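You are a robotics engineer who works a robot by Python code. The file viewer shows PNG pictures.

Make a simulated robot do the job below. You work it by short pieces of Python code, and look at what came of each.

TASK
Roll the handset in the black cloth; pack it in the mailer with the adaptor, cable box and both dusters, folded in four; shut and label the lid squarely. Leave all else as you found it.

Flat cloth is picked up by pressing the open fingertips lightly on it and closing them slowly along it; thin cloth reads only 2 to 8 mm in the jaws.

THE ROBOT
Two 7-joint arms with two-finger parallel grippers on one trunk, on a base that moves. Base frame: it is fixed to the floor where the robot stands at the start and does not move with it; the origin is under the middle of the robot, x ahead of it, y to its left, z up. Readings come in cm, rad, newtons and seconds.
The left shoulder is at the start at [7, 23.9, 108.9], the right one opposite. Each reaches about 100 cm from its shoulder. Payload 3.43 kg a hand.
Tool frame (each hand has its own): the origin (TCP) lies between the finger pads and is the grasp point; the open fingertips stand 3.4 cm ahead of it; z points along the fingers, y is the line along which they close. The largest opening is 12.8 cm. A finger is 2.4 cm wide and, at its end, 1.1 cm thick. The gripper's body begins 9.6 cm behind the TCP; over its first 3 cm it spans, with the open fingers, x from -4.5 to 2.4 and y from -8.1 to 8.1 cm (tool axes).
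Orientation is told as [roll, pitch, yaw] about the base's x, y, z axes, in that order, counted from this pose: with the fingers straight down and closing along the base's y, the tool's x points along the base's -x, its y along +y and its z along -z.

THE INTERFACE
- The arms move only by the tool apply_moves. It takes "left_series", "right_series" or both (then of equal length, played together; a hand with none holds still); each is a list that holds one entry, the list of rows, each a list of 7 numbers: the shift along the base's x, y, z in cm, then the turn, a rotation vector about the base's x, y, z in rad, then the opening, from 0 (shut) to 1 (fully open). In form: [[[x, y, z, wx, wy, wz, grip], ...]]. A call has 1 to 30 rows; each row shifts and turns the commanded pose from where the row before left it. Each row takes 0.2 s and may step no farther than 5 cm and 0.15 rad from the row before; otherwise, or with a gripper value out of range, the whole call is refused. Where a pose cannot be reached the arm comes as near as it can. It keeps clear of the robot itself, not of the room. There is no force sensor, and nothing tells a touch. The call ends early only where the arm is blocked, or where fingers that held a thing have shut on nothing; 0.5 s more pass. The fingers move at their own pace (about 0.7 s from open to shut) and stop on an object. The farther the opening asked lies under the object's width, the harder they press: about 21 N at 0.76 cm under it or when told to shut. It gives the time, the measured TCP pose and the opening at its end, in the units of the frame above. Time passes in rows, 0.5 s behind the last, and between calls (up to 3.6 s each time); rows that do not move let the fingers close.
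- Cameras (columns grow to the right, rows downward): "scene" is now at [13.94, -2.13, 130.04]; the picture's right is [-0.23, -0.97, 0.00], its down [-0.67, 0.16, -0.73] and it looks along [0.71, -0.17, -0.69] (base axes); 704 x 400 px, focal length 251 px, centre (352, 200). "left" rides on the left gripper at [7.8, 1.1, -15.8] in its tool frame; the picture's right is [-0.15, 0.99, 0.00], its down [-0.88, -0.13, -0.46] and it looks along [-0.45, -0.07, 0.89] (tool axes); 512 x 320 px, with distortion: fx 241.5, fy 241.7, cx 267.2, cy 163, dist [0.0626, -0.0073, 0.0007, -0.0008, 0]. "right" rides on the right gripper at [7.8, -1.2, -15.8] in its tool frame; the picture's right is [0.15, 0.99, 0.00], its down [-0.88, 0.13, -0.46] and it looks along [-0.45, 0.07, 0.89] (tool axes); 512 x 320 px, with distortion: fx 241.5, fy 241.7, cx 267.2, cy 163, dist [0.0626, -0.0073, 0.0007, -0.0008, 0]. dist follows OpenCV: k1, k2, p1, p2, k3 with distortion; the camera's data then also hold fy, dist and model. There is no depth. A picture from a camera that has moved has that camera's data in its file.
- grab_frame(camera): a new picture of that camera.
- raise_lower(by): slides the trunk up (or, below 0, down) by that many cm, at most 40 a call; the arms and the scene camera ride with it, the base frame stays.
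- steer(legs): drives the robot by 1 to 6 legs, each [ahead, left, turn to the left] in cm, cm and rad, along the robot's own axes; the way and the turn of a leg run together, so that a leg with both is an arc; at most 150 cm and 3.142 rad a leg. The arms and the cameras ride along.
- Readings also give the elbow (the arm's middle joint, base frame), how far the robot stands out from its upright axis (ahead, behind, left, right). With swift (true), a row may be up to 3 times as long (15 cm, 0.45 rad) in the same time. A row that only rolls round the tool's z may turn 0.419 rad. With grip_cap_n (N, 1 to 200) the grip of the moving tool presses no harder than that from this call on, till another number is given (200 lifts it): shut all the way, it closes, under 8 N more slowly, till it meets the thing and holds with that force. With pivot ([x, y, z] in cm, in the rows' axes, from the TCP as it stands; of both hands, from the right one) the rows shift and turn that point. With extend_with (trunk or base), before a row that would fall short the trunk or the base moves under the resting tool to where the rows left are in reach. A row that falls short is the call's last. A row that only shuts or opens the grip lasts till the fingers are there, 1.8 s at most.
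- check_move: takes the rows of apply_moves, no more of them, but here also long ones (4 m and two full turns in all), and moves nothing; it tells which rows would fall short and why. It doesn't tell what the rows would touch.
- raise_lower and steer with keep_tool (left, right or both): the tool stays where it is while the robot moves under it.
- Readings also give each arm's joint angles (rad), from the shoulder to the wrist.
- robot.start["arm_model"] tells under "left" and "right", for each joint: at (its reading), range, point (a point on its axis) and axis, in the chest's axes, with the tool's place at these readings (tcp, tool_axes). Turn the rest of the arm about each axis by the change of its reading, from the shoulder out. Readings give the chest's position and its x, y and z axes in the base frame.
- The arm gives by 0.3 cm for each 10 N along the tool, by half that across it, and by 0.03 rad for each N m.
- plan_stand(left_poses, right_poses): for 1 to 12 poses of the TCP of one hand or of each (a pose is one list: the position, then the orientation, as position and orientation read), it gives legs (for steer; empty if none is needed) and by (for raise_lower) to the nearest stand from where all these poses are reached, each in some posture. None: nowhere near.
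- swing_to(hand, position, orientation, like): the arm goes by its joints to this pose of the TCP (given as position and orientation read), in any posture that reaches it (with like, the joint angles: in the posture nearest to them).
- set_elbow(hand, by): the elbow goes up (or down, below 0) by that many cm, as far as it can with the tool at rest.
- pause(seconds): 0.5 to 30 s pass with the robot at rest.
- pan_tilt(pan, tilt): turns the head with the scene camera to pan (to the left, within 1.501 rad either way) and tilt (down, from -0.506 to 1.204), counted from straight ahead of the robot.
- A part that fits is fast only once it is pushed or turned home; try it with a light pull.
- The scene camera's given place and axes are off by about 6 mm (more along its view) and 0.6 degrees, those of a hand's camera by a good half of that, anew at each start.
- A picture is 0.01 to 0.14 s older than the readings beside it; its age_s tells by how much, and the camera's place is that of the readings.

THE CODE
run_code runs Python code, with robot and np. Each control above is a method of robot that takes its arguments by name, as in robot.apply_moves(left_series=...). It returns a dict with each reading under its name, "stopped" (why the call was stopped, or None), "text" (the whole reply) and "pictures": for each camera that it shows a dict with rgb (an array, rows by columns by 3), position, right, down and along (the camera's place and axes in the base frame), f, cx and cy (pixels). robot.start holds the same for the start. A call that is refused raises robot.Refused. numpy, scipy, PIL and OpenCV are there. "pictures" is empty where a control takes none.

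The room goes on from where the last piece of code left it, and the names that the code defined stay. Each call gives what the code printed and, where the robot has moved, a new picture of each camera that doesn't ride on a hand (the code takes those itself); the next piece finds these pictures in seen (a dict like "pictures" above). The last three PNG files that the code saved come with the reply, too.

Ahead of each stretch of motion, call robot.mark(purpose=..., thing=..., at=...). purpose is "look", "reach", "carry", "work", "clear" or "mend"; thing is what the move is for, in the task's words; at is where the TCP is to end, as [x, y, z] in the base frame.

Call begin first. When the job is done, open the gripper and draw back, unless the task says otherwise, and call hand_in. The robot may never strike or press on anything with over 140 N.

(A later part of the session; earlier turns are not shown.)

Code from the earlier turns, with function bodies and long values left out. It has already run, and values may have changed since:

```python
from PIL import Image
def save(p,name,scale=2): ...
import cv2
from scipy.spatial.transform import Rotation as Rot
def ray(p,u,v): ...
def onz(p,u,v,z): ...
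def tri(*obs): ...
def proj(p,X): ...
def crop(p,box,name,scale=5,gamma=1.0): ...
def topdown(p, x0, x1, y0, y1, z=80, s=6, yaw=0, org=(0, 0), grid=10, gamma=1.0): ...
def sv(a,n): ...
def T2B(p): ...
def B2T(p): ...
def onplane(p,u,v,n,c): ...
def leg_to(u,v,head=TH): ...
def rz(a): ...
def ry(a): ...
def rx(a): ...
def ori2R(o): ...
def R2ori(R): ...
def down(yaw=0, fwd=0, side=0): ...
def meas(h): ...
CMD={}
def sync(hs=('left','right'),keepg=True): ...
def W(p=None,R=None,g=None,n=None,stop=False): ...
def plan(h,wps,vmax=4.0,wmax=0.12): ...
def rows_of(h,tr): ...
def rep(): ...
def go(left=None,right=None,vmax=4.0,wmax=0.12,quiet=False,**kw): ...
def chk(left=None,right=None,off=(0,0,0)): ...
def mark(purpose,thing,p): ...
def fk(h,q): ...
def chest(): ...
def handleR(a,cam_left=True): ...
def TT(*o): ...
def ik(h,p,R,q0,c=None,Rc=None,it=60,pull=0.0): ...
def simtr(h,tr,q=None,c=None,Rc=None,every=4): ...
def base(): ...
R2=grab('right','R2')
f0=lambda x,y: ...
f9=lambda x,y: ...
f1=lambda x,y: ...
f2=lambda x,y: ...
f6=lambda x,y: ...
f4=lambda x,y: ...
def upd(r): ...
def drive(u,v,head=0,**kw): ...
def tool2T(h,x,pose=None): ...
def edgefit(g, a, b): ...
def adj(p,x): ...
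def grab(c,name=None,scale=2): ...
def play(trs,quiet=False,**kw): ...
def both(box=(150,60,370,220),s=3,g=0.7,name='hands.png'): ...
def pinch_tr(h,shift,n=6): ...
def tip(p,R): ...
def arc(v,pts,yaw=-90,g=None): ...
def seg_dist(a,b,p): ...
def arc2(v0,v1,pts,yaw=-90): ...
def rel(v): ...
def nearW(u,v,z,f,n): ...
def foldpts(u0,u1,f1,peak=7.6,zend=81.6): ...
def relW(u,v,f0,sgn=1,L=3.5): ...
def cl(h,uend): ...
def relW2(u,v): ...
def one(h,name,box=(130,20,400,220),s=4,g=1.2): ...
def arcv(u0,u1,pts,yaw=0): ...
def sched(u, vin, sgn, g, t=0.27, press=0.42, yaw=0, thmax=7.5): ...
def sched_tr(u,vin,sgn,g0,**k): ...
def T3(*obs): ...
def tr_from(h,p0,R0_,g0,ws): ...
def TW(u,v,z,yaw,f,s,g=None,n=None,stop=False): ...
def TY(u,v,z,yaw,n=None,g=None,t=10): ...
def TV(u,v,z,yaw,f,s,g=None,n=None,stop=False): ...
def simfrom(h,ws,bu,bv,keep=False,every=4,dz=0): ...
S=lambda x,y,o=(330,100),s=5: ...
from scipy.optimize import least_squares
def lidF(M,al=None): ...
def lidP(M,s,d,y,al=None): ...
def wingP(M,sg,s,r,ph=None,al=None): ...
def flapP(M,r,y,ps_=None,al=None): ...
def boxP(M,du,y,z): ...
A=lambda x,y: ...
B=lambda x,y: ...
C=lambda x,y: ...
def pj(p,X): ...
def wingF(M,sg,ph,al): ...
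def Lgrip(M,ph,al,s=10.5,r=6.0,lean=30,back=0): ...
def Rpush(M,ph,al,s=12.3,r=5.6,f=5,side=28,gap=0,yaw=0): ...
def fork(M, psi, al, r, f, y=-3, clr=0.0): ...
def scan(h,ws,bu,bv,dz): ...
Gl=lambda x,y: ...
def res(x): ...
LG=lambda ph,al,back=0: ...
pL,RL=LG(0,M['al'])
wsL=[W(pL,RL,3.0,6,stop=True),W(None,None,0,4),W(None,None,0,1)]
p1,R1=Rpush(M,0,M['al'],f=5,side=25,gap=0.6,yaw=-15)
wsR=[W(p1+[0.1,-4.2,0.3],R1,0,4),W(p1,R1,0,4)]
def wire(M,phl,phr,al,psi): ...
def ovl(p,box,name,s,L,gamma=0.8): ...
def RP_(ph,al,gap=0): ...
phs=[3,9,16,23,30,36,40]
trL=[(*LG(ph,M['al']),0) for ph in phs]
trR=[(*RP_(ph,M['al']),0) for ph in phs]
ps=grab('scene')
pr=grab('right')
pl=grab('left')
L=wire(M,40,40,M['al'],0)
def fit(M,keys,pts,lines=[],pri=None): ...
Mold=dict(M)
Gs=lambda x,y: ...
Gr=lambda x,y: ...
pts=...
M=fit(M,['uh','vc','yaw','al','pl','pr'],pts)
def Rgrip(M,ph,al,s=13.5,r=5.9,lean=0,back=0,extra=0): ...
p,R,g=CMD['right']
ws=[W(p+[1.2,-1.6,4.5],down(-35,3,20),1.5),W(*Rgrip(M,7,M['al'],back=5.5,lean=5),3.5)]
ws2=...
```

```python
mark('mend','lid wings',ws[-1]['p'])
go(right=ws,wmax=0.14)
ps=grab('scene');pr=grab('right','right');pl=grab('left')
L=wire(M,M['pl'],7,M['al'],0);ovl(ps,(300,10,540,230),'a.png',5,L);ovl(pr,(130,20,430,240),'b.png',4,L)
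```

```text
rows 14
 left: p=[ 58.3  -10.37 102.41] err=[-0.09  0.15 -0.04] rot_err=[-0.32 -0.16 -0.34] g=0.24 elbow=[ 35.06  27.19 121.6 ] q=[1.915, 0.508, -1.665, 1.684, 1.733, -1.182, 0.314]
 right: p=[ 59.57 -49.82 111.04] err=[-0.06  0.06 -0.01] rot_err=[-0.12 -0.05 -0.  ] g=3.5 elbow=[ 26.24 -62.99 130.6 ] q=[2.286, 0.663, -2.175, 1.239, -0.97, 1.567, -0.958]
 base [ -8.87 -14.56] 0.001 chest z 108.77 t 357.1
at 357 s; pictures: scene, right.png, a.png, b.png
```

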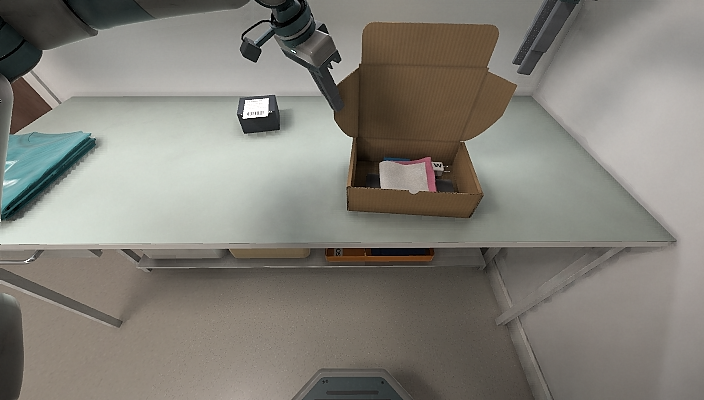

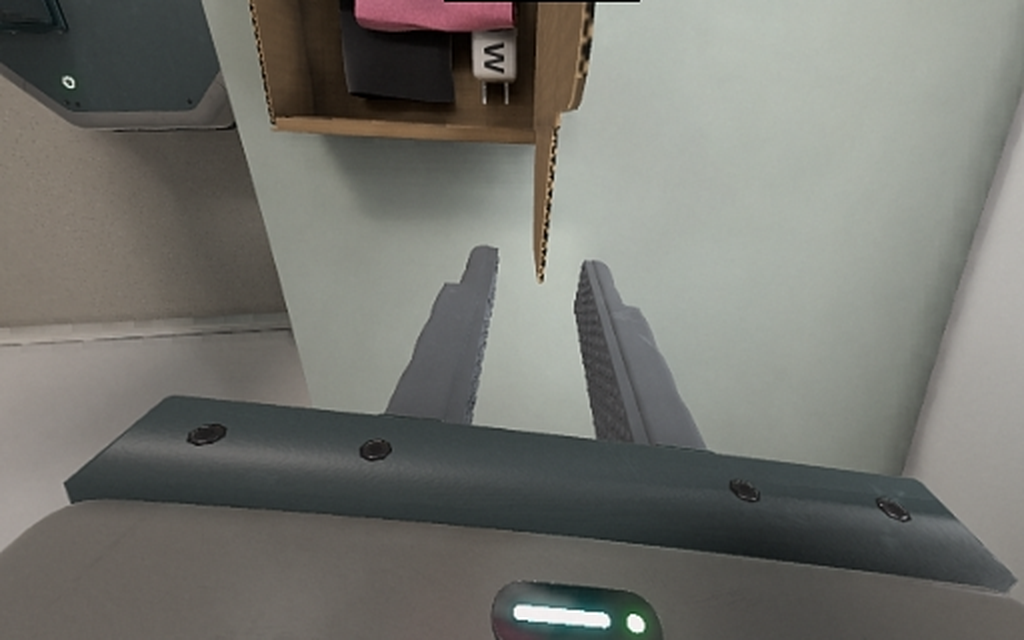

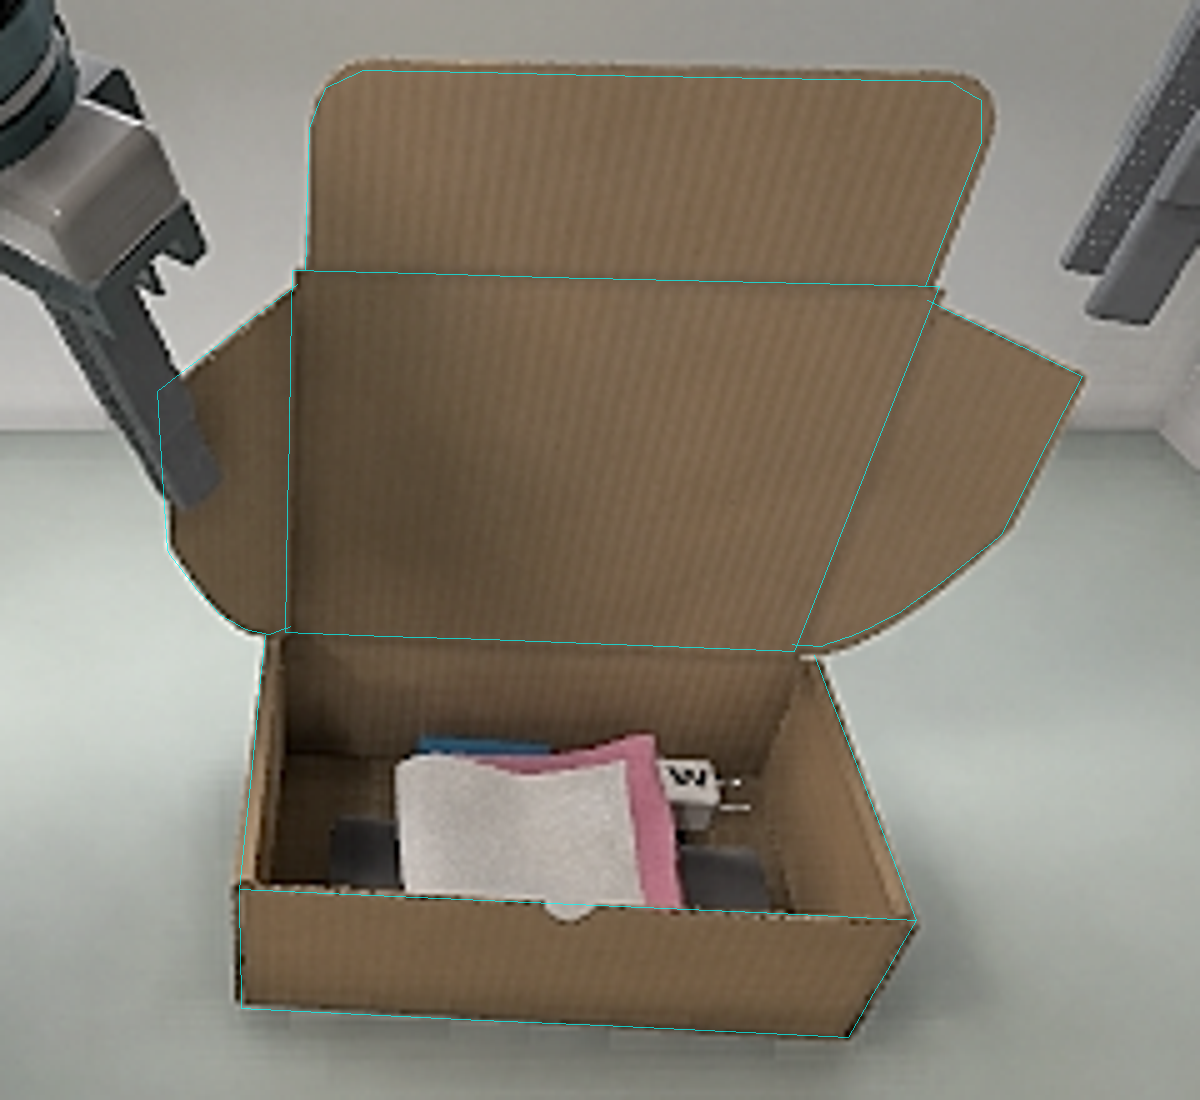

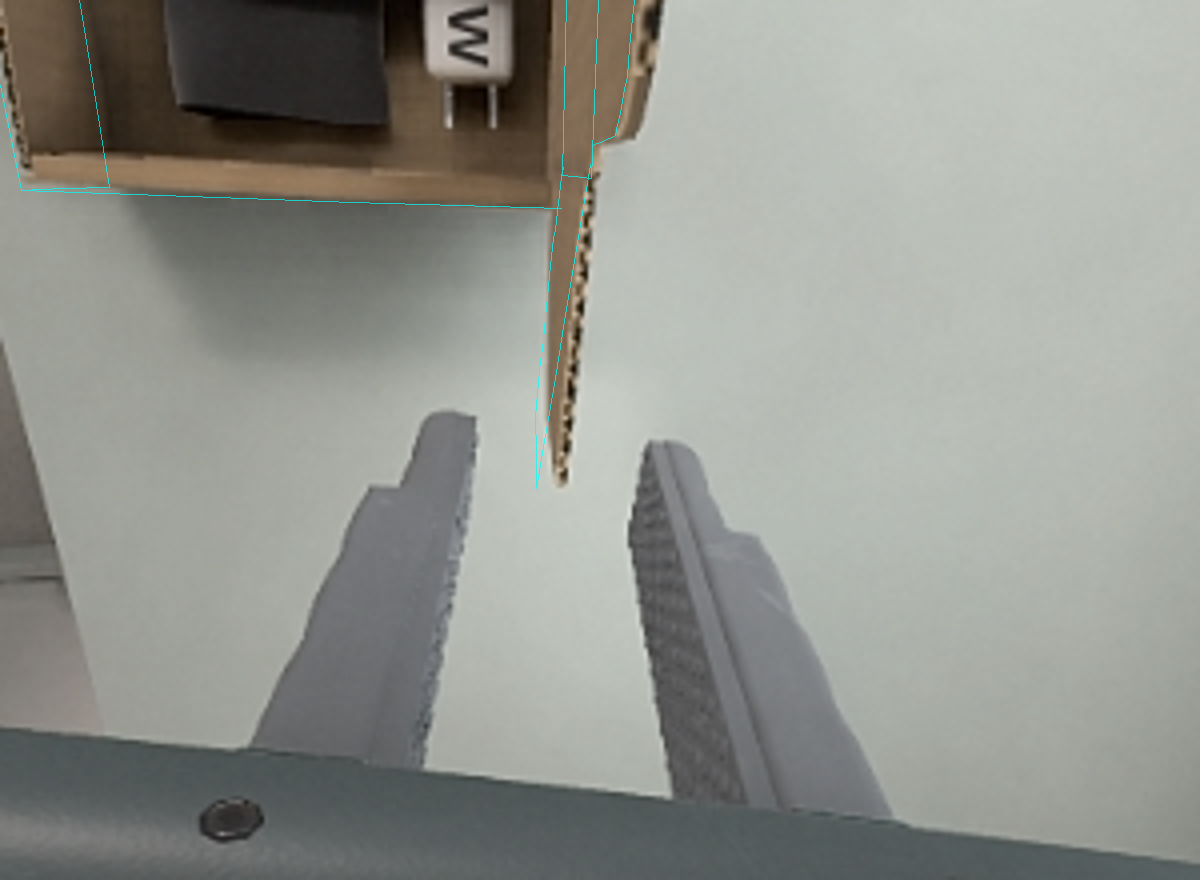

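```python
def Myaw(y,M0_=Mold):
    Mx=dict(M0_);Hl=lidP(M0_,0,0,M0_['wh']);Mx['yaw']=y;c=Hl-rz(y)@np.array([0,M0_['wh'],0]);Mx['uh'],Mx['vc']=c[0],c[1];return Mx
M=Myaw(-4.2);al0=Mold['al']
RG=lambda Mx,ph,al,back=0,extra=0:Rgrip(Mx,ph,al,s=13.5,r=5.8,lean=3,back=back,extra=extra)
LGm=lambda Mx,ph,al,back=0:Lgrip(Mx,ph,al,s=10.7,r=6.3,lean=25,back=back)
p1,R1=RG(M,2.5,al0)
print(p1,CMD['right'][0],LGm(M,44.3,al0)[0],CMD['left'][0])
mark('reach','lid wings',p1)
go(right=[W(p1,R1,2.4,4,stop=True),W(None,None,0.55,3),W(None,None,0.55,1)])
n=14;tt=(np.arange(1,n+1)/n);sm=0.5*tt+0.5*(3*tt**2-2*tt**3)
trL=[];trR=[]
for t in sm:
    y=-4.2*(1-np.clip((t-0.05)/0.5,0,1));Mx=Myaw(y);al=al0-7*np.clip((t-0.6)/0.4,0,1)**2
    trL.append((*LGm(Mx,44.3+(96-44.3)*t,al),0))
    phr=2.5+(96-2.5)*t;ex=6*min(1,t/0.15)-3*np.clip((t-0.75)/0.25,0,1)
    trR.append((*RG(Mx,phr,al,extra=ex),0.55))
print([round(Rot.from_matrix(trR[i+1][1]@trR[i][1].T).magnitude(),3) for i in range(n-1)])
print(np.degrees(Rot.from_matrix(RG(M,0,90,extra=6)[1]@RG(M,0,90)[1].T).as_rotvec()),np.degrees(Rot.from_matrix(RG(M,6,90)[1]@RG(M,0,90)[1].T).as_rotvec()))
pr=grab('right','right')
```

```text
[ 60.68 -49.19 105.61] [ 59.63 -49.88 111.05] [ 58.4  -10.51 102.45] [ 58.4  -10.52 102.45]
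rows 8
 left: p=[ 58.31 -10.36 102.41] err=[-0.09  0.16 -0.04] rot_err=[-0.24 -0.09 -0.34] g=0.24 elbow=[ 35.06  27.19 121.7 ] q=[1.915, 0.508, -1.665, 1.684, 1.733, -1.182, 0.314]
 right: p=[ 60.65 -49.17 105.6 ] err=[-0.03  0.02 -0.01] rot_err=[-0.08  0.19  0.08] g=0.62 elbow=[ 28.27 -62.55 128.3 ] q=[2.199, 0.649, -2.173, 1.258, -1.014, 1.522, -1.002]
 base [ -8.88 -14.55] 0.001 chest z 108.77 t 359.3
[0.124, 0.135, 0.113, 0.122, 0.129, 0.132, 0.138, 0.142, 0.134, 0.11, 0.099, 0.085, 0.066]
[ 0.  0. -6.] [ 0. -0. -6.]
at 359 s; pictures: scene, right.png
```

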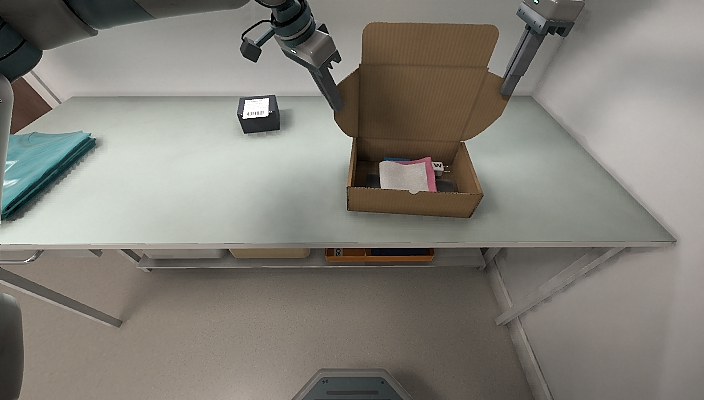

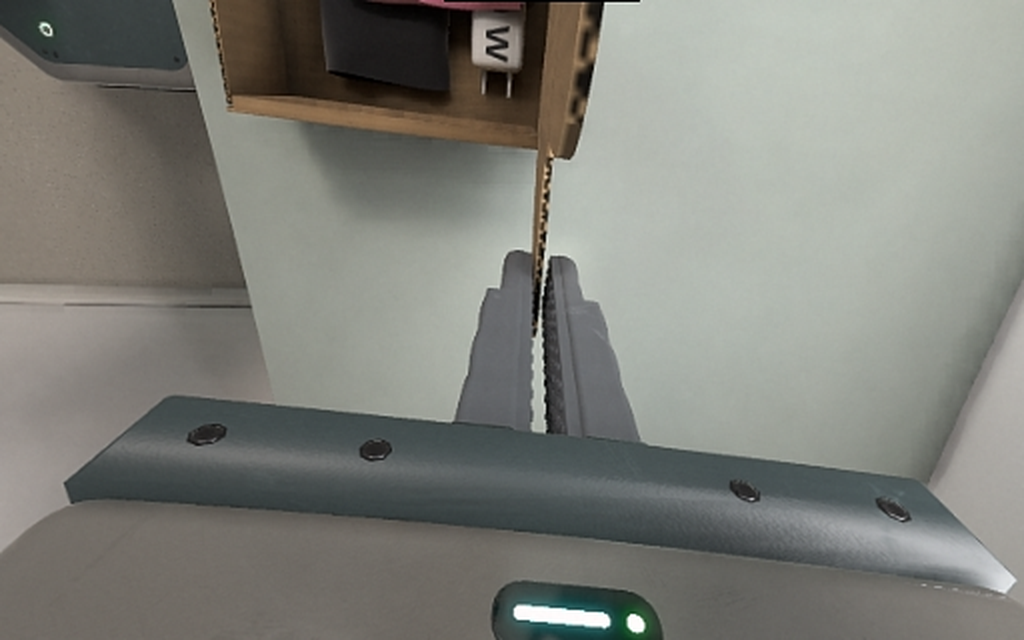

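```python
n=15;tt=(np.arange(1,n+1)/n);sm=0.5*tt+0.5*(3*tt**2-2*tt**3)
trL=[];trR=[]
for t in sm:
    y=-4.2*(1-np.clip((t-0.05)/0.5,0,1));Mx=Myaw(y);al=al0-7*np.clip((t-0.6)/0.4,0,1)**2
    trL.append((*LGm(Mx,44.3+(96-44.3)*t,al),0))
    phr=2.5+(96-2.5)*t;ex=8*min(1,t/0.15)-3*np.clip((t-0.75)/0.25,0,1)
    trR.append((*RG(Mx,phr,al,extra=ex),0.55))
mark('work','lid wings',trR[-1][0])
play({'left':trL,'right':trR})
M=Myaw(0)
ps=grab('scene');pr=grab('right');pl=grab('left')
L=wire(M,96,96,al0-7,0);ovl(ps,(300,10,540,230),'a.png',5,L);ovl(pr,(100,0,512,230),'b.png',3,L);ovl(pl,(0,0,400,240),'c.png',3,L)
```

```text
rows 15
 left: p=[ 53.93 -17.04 101.43] err=[-0.14  0.21  0.06] rot_err=[0.01 0.05 0.32] g=0.24 elbow=[ 35.68  14.55 129.1 ] q=[2.087, 0.197, -1.845, 1.838, 1.445, -1.358, 1.763]
 right: p=[ 55.34 -42.73 104.69] err=[-0.06 -0.03  0.01] rot_err=[0.05 0.12 0.15] g=0.56 elbow=[ 25.08 -64.45 130.5 ] q=[2.306, 0.705, -2.161, 1.696, -1.187, 1.333, 1.012]
 base [ -8.87 -14.56] 0.001 chest z 108.76 t 362.9
at 363 s; pictures: scene, a.png, b.png, c.png
```

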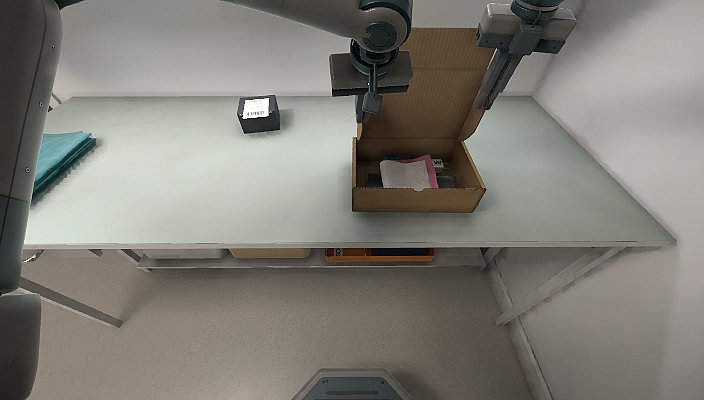

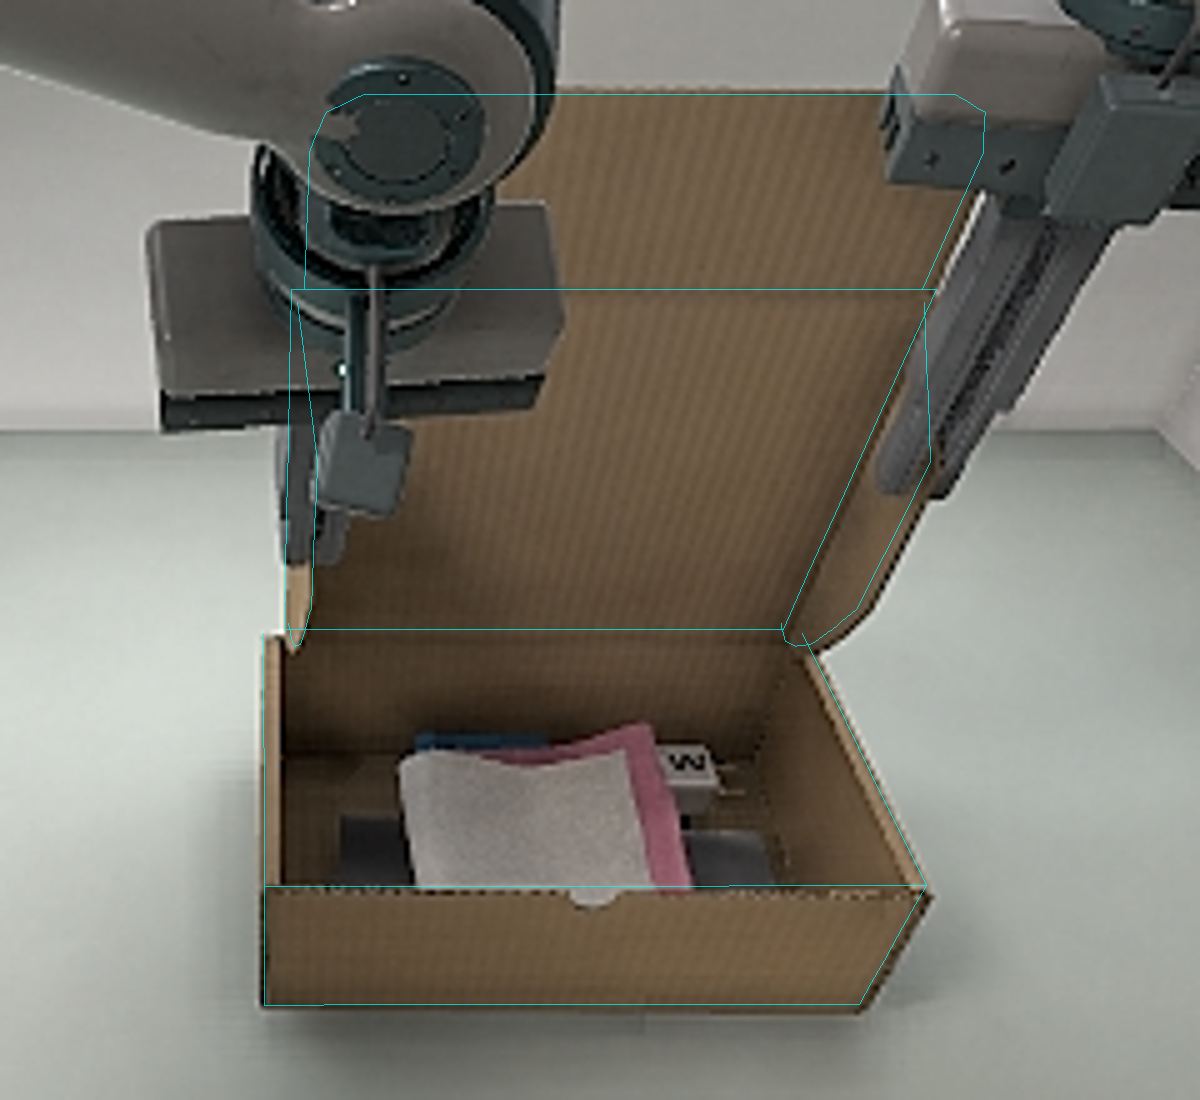

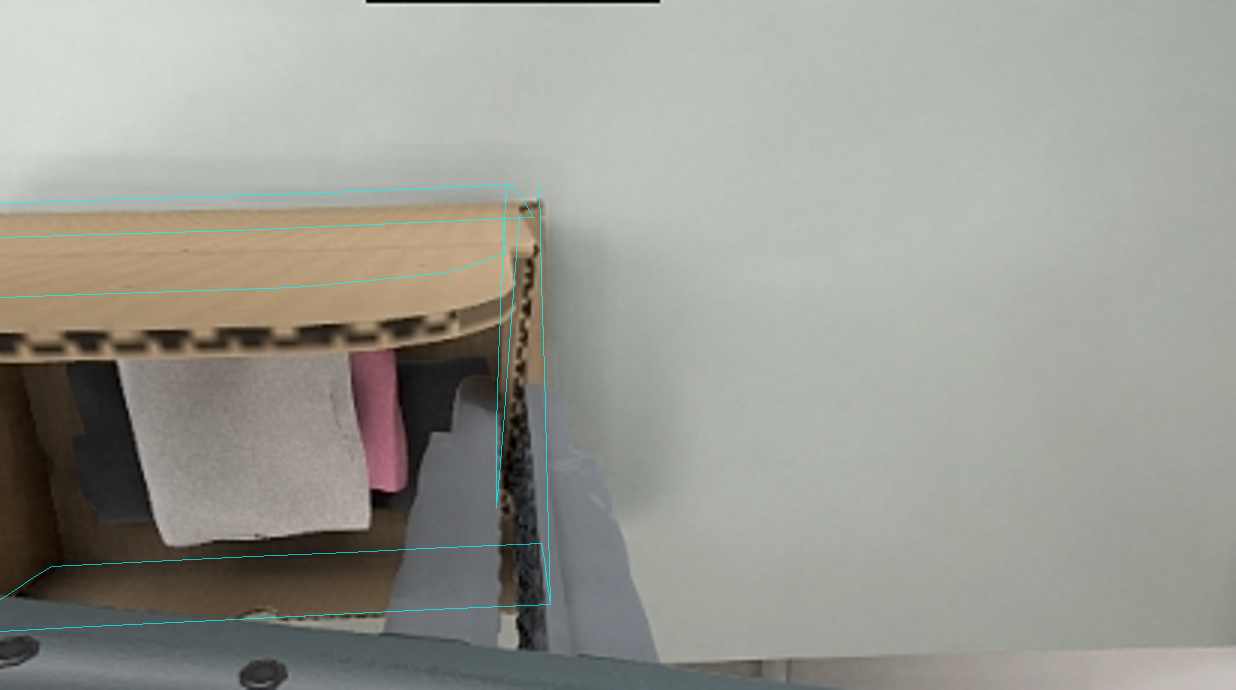

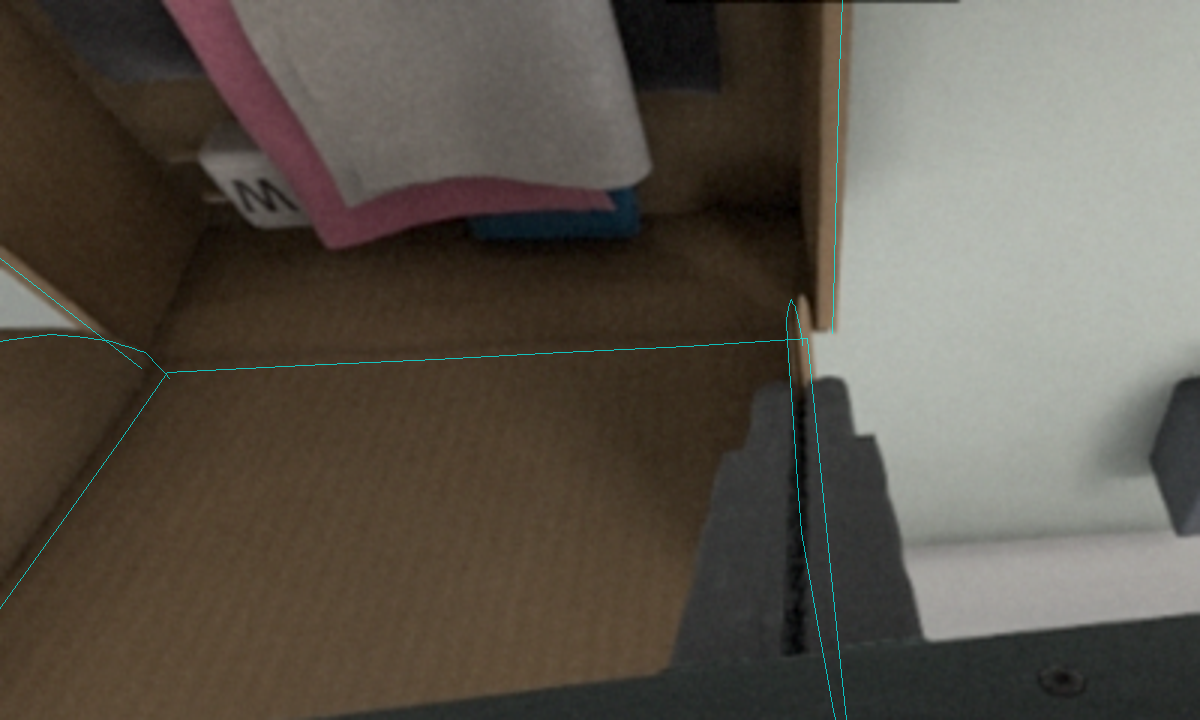

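```python
Mr=Myaw(-0.9)
def RG2(ph,al,lean,s,extra,back=0): return Rgrip(Mr,ph,al,s=s,r=5.8,lean=lean,back=back,extra=extra)
n=8;tt=(np.arange(1,n+1)/n);sm=0.5*tt+0.5*(3*tt**2-2*tt**3)
trL=[];trR=[]
for t in sm:
    al=al0-7+(50-al0+7)*t;k=min(1,t/0.5)
    trL.append((*LGm(M,96+3*k,al),0))
    p,R=Rgrip(M,96+3.5*k,al,s=13.5+0.4*t,r=5.8,lean=3-10*t,extra=5-1*k)
    trR.append((p+np.array([-0.3*t,0,0]),R,0.55))
simtr('right',trR);simtr('left',trL)
mark('work','lid',trR[-1][0])
play({'left':trL,'right':trR})
ps=grab('scene');pr=grab('right');pl=grab('left')
L=wire(Mr,99,99,50,0);ovl(ps,(300,30,540,230),'a.png',5,L);ovl(pr,(100,0,512,230),'b.png',3,L);ovl(pl,(0,0,400,240),'c.png',3,L,0.6)
```

```text
0 [ 54.67 -42.65 104.32] [ 2.31  0.72 -2.17  1.74 -1.22  1.3   1.05] 0.0 0.0 el [ 24.62 -65.1  130.29] wr [ 49.6  -42.49 127.36]
4 [ 50.22 -42.43 101.1 ] [ 2.38  0.86 -2.24  2.11 -1.55  1.11  1.4 ] 0.0 0.0 el [ 20.47 -69.47 129.13] wr [ 40.13 -42.79 122.42]
7 [ 48.04 -42.48  98.53] [ 2.37  0.93 -2.27  2.3  -1.83  1.07  1.62] 0.0 0.0 el [ 19.12 -71.6  127.14] wr [ 35.14 -43.16 118.27]
0 [ 53.49 -17.32 100.9 ] [ 2.08  0.19 -1.86  1.87  1.39 -1.35  1.83] 0.0 0.0 el [ 35.92  13.98 128.91] wr [ 39.92 -18.44 120.17]
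4 [ 50.18 -17.65  97.12] [ 2.07  0.08 -1.99  2.13  1.   -1.5   2.32] 0.0 0.0 el [ 36.57   9.45 128.26] wr [ 31.25 -19.2  111.12]
7 [ 48.81 -17.65  94.36] [ 2.01 -0.03 -2.11  2.21  0.79 -1.69  2.55] 0.0 0.0 el [ 37.59   5.12 125.63] wr [ 27.51 -19.21 104.42]
rows 8
 left: p=[ 48.71 -17.48  94.68] err=[-0.1   0.17  0.32] rot_err=[-0.47 -1.1   0.47] g=0.24 elbow=[ 37.54   5.08 125.7 ] q=[2.016, -0.03, -2.107, 2.229, 0.782, -1.719, 2.574]
 right: p=[ 48.01 -42.48  98.54] err=[-0.03  0.    0.01] rot_err=[ 0.02 -0.    0.11] g=0.56 elbow=[ 19.41 -72.48 125.1 ] q=[2.293, 0.967, -2.157, 2.307, -1.834, 1.143, 1.6]
 base [ -8.88 -14.55] 0.001 chest z 108.83 t 365.0
at 365 s; pictures: scene, a.png, b.png, c.png
```

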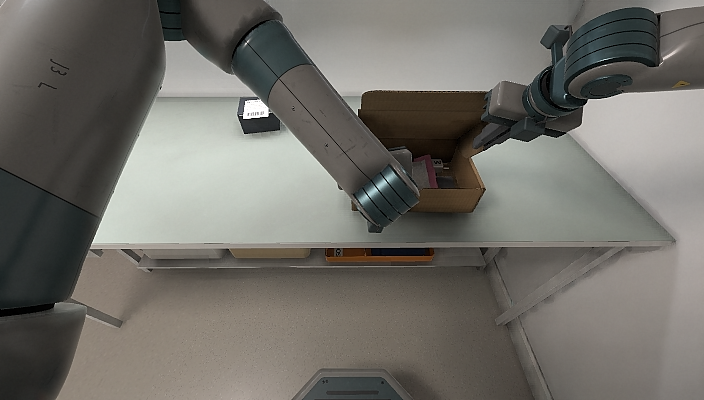

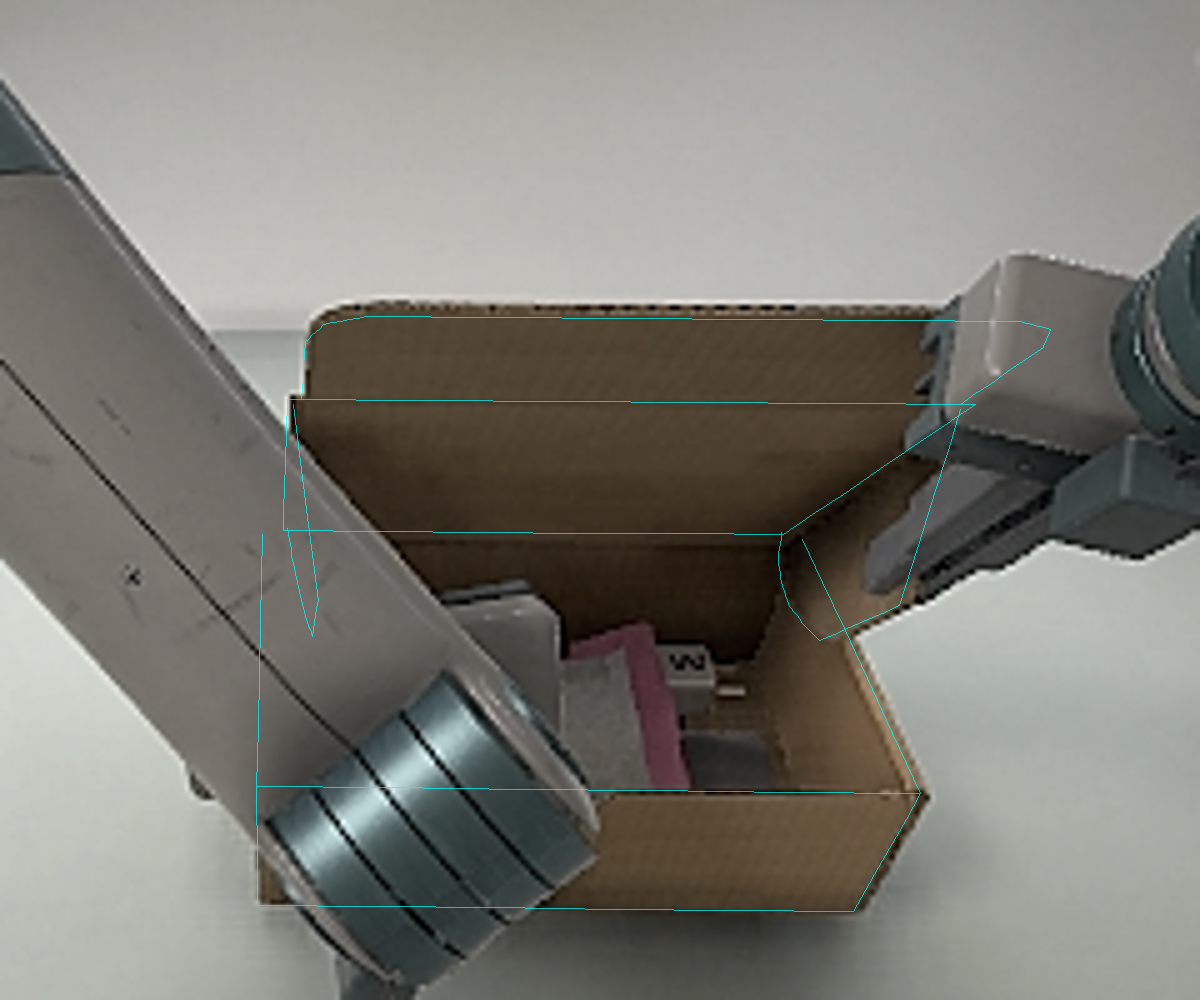

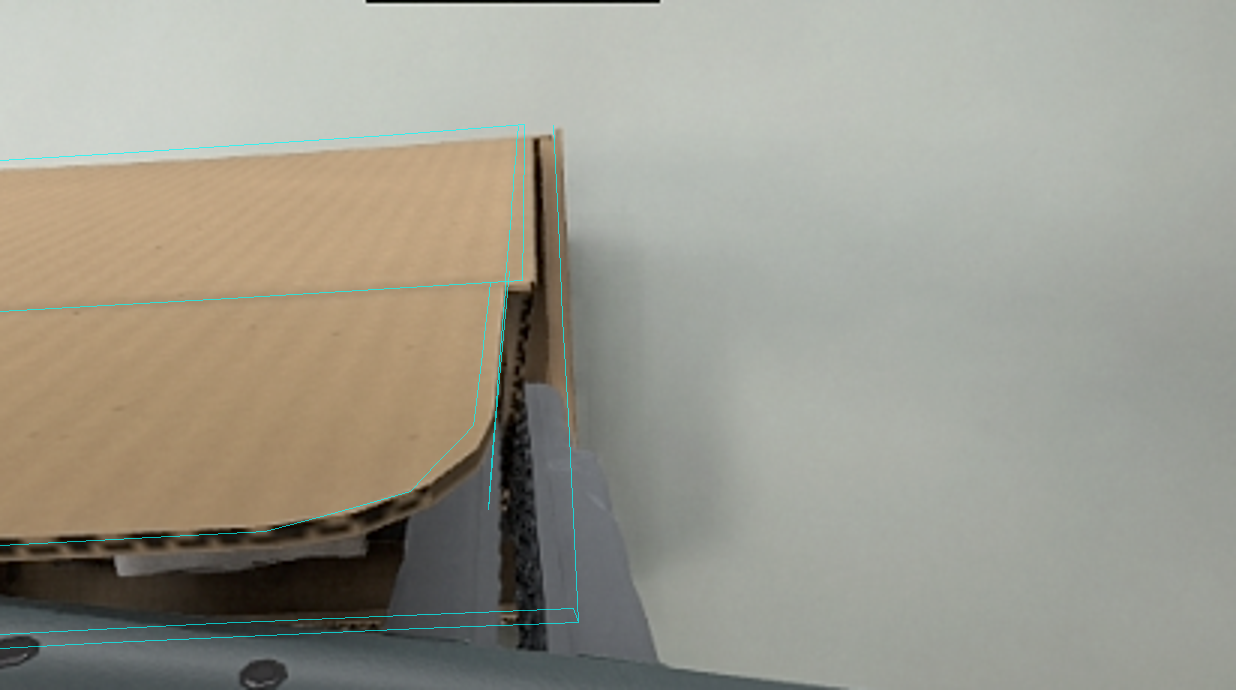

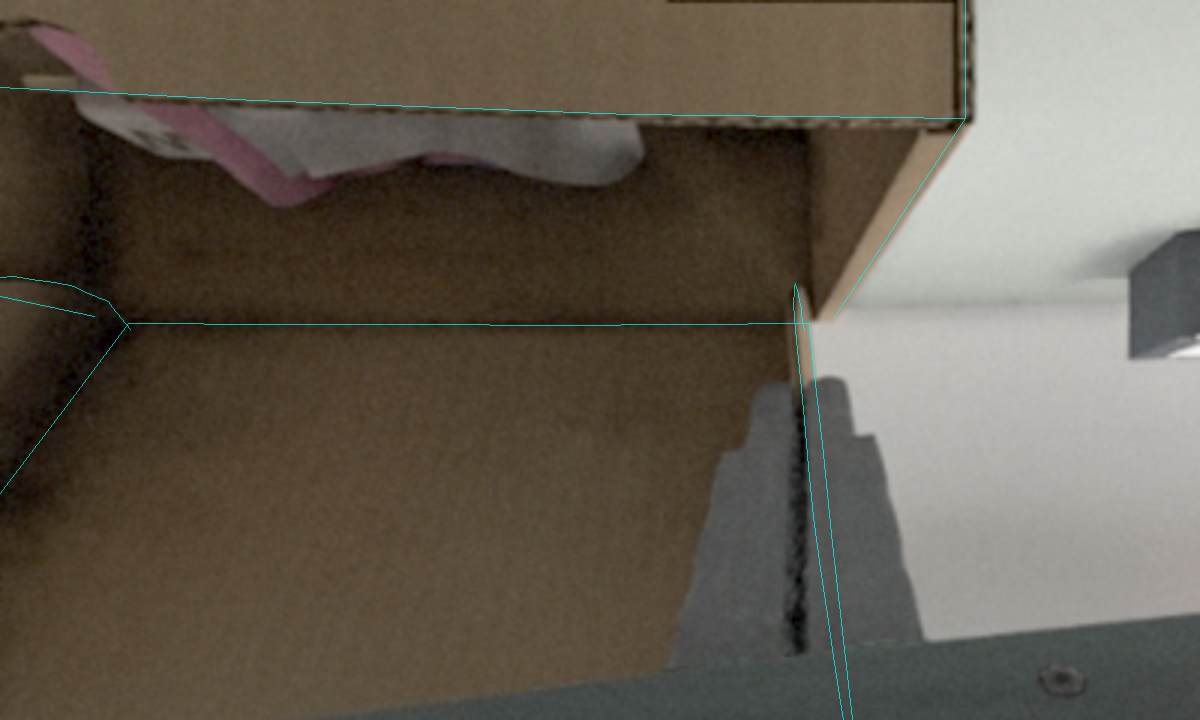

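```python
Hc=np.array([62.9,-29.9,88.7]);ax=rz(-0.7)@np.array([0,1.,0])
def about(p,R,c,axis,deg):
    Q=Rot.from_rotvec(np.radians(deg)*np.array(axis)/np.linalg.norm(axis)).as_matrix();return c+Q@(p-c),Q@R
pm,Rm=meas('left');pc,Rc_,_=CMD['left']
# keep the free-air offset of the left hand (v +0.17) out of the correction
pm=pm-np.array([-0.08,0.17,0.0]);Rm=Rot.from_rotvec(np.radians([0,-1.1,0])).as_matrix()@Rc_
pR,RR,_=CMD['right']
n=5;tt=(np.arange(1,n+1)/n);sm=0.5*tt+0.5*(3*tt**2-2*tt**3)
trL=[];trR=[]
hl=wingP(M,1,10,0,99,50);es50=lidF(M,50)[1]
for t in sm:
    k=min(1,t*2.5);p=pc+(pm-pc)*k;R=Rot.from_rotvec(np.radians([0,-1.1*k,0])).as_matrix()@Rc_
    p,R=about(p,R,hl,es50,-4.5*np.clip((t-0.4)/0.6,0,1))
    trL.append((*about(p,R,Hc,ax,-12.5*t),0))
    p,R=about(pR,RR,pR+3.4*RR[:,2],ax,3*t)
    trR.append((*about(p+np.array([0,-0.3*t,0]),R,Hc,ax,-12.5*t),0.55))
pe,Re,_=trR[-1];es38=lidF(M,38.5)[1]
p2,R2=about(pe+3.4*es38+[0,-0.4,0],Re,pe+3.4*es38+3.4*Re[:,2],ax,7)
ws=[W(pe+[0,-0.3,0],Re,1.6,2),W(p2,R2,1.8,3),TW(47,-48.5,99.5,-175,22,5,3),TW(47,-46,107.5,-135,5,5,5.5),TW(46,-31,108.5,-90,-6,0,7)]
t2=tr_from('right',pe,Re,0.55,ws)
simtr('right',trR+t2,every=2);simtr('left',trL)
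print(trL[-1][0]+3.4*trL[-1][1][:,2])
```

```text
Traceback (most recent call last):
  File "code140", line 4, in <module>
    pm,Rm=meas('left');pc,Rc_,_=CMD['left']
    ^^^^^
ValueError: too many values to unpack (expected 2)
at 365 s; pictures: none, as the robot has not moved
```

```python
pm=meas('left')[0];pc,Rc_,_=CMD['left']
pm=pm-np.array([-0.08,0.17,0.0])
pR,RR,_=CMD['right']
n=5;tt=(np.arange(1,n+1)/n);sm=0.5*tt+0.5*(3*tt**2-2*tt**3)
trL=[];trR=[]
hl=wingP(M,1,10,0,99,50);es50=lidF(M,50)[1]
for t in sm:
    k=min(1,t*2.5);p=pc+(pm-pc)*k;R=Rot.from_rotvec(np.radians([0,-1.1*k,0])).as_matrix()@Rc_
    p,R=about(p,R,hl,es50,-4.5*np.clip((t-0.4)/0.6,0,1))
    trL.append((*about(p,R,Hc,ax,-12.5*t),0))
    p,R=about(pR,RR,pR+3.4*RR[:,2],ax,3*t)
    trR.append((*about(p+np.array([0,-0.3*t,0]),R,Hc,ax,-12.5*t),0.55))
pe,Re,_=trR[-1];es38=lidF(M,38.5)[1]
p2,R2=about(pe+3.4*es38+[0,-0.4,0],Re,pe+3.4*es38+3.4*Re[:,2],ax,7)
ws=[W(pe+[0,-0.3,0],Re,1.6,2),W(p2,R2,1.8,3),TW(47,-48.5,99.5,-175,22,5,3),TW(47,-46,107.5,-135,5,5,5.5),TW(46,-31,108.5,-90,-6,0,7)]
t2=tr_from('right',pe,Re,0.55,ws)
simtr('right',trR+t2,every=2);simtr('left',trL)
print(trL[-1][0]+3.4*trL[-1][1][:,2],trL[-1][1][:,2],pe+3.4*Re[:,2],Re[:,2],R2[:,2])
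```

```text
0 [ 47.74 -42.52  98.06] [ 2.28  0.97 -2.17  2.32 -1.89  1.14  1.63] 0.0 0.0 el [ 19.49 -72.76 124.49] wr [ 34.35 -43.2  117.46]
2 [ 46.93 -42.65  96.52] [ 2.24  1.   -2.18  2.41 -2.07  1.15  1.74] 0.0 0.0 el [ 19.28 -73.54 122.98] wr [ 32.05 -43.31 114.82]
4 [ 46.39 -42.76  95.24] [ 2.19  1.02 -2.2   2.47 -2.22  1.17  1.82] 0.0 0.0 el [ 19.32 -74.06 121.58] wr [ 30.4  -43.4  112.58]
6 [ 46.39 -43.06  95.24] [ 2.2   1.03 -2.2   2.46 -2.21  1.17  1.81] 0.0 0.0 el [ 19.01 -74.29 121.44] wr [ 30.4  -43.7  112.58]
8 [ 44.66 -43.12  96.58] [ 2.26  1.04 -2.19  2.47 -2.06  1.18  1.75] 0.0 0.0 el [ 17.91 -74.45 122.69] wr [ 29.85 -43.78 114.93]
10 [ 44.27 -44.08  98.73] [ 2.35  1.06 -2.19  2.39 -1.82  1.16  1.53] 0.0 0.0 el [ 16.21 -74.83 123.95] wr [ 31.39 -45.11 118.47]
12 [ 45.35 -47.91 101.39] [ 2.43  1.1  -2.2   2.22 -1.55  1.19  1.07] 0.0 0.0 el [ 13.87 -75.94 123.89] wr [ 35.1  -49.65 122.57]
14 [ 45.92 -48.73 103.85] [ 2.44  1.07 -2.18  2.09 -1.37  1.26  0.77] 0.0 0.0 el [ 14.35 -75.22 125.1 ] wr [ 37.87 -50.93 125.91]
16 [ 46.27 -48.37 106.43] [ 2.45  1.03 -2.14  1.99 -1.24  1.34  0.52] 0.0 0.0 el [ 15.35 -74.08 126.52] wr [ 39.87 -50.93 128.99]
18 [ 46.54 -47.7  108.81] [ 2.44  0.97 -2.1   1.89 -1.14  1.42  0.3 ] 0.0 0.0 el [ 16.71 -72.6  127.97] wr [ 41.86 -50.31 131.79]
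20 [ 46.68 -46.81 110.47] [ 2.42  0.91 -2.07  1.81 -1.07  1.5   0.1 ] 0.0 0.0 el [ 18.32 -70.93 129.18] wr [ 43.76 -49.13 133.77]
22 [ 46.69 -45.29 111.09] [ 2.39  0.86 -2.04  1.76 -1.03  1.56 -0.08] 0.0 0.0 el [ 20.06 -69.31 129.87] wr [ 45.3  -47.29 134.55]
24 [ 46.6  -41.23 111.43] [ 2.34  0.77 -1.99  1.72 -0.98  1.59 -0.26] 0.0 0.0 el [ 22.77 -66.4  130.86] wr [ 46.7  -42.86 134.97]
26 [ 46.48 -36.14 111.68] [ 2.3   0.65 -1.94  1.68 -0.93  1.62 -0.41] 0.0 0.0 el [ 25.82 -62.46 131.82] wr [ 47.89 -37.06 135.21]
28 [ 46.38 -32.04 111.83] [ 2.27  0.56 -1.9   1.64 -0.91  1.65 -0.52] 0.0 0.0 el [ 28.08 -58.94 132.33] wr [ 48.64 -32.26 135.32]
29 [ 46.36 -31.   111.88] [ 2.26  0.53 -1.89  1.63 -0.9   1.66 -0.56] 0.0 0.0 el [ 28.64 -57.97 132.42] wr [ 48.83 -31.   135.34]
0 [ 48.62 -17.65  94.01] [ 2.   -0.05 -2.13  2.22  0.75 -1.73  2.59] 0.0 0.0 el [ 37.67   4.22 125.08] wr [ 26.93 -19.2  103.19]
4 [ 47.79 -17.05  91.39] [ 1.95 -0.18 -2.33  2.25  0.58 -1.9   2.74] 0.0 0.0 el [ 37.81  -0.8  122.21] wr [ 24.67 -17.77  96.09]
[ 51.12 -16.94  90.72] [ 0.98  0.03 -0.2 ] [ 48.69 -42.67  92.75] [ 0.68  0.03 -0.73] [ 0.58  0.03 -0.81]
at 365 s; pictures: none, as the robot has not moved
```

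```python
mark('work','lid',trR[-1][0])
play({'left':trL,'right':trR})
mark('reach','lid flap',t2[-1][0])
play({'right':plan('right',ws,wmax=0.14)})
ps=grab('scene');pr=grab('right','right');pl=grab('left','left')
Mr=dict(Myaw(-0.7));Mr['uh']=62.9
L=wire(Mr,94.5,90,38.5,2);ovl(ps,(300,30,540,230),'a.png',5,L);ovl(pr,(60,0,460,260),'b.png',3,L);ovl(pl,(0,0,400,240),'c.png',3,L,0.6)
```

```text
rows 5
 left: p=[ 47.73 -16.92  91.52] err=[-0.06  0.13  0.13] rot_err=[-0.55  0.18  0.19] g=0.24 elbow=[ 38.26   0.11 121.7 ] q=[1.932, -0.155, -2.3, 2.264, 0.569, -1.93, 2.717]
 right: p=[ 46.38 -42.74  95.26] err=[-0.01  0.02  0.02] rot_err=[-0.23 -0.08 -0.13] g=0.56 elbow=[ 19.39 -74.32 120.4 ] q=[2.142, 1.044, -2.117, 2.48, -2.208, 1.218, 1.805]
 base [ -8.87 -14.56] 0.001 chest z 108.85 t 366.4
rows 23
 left: p=[ 47.67 -16.9   91.49] err=[-0.12  0.15  0.1 ] rot_err=[-0.14  0.04  0.1 ] g=0.24 elbow=[ 38.22   0.02 121.6 ] q=[1.932, -0.159, -2.3, 2.264, 0.569, -1.934, 2.712]
 right: p=[ 46.37 -30.95 111.81] err=[ 0.01  0.05 -0.07] rot_err=[-0.29  0.19 -0.13] g=6.98 elbow=[ 29.3  -58.31 131.3 ] q=[2.218, 0.548, -1.813, 1.642, -0.934, 1.703, -0.511]
 base [ -8.88 -14.55] 0.001 chest z 108.83 t 371.4
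at 371 s; pictures: scene, a.png, b.png, c.png
```

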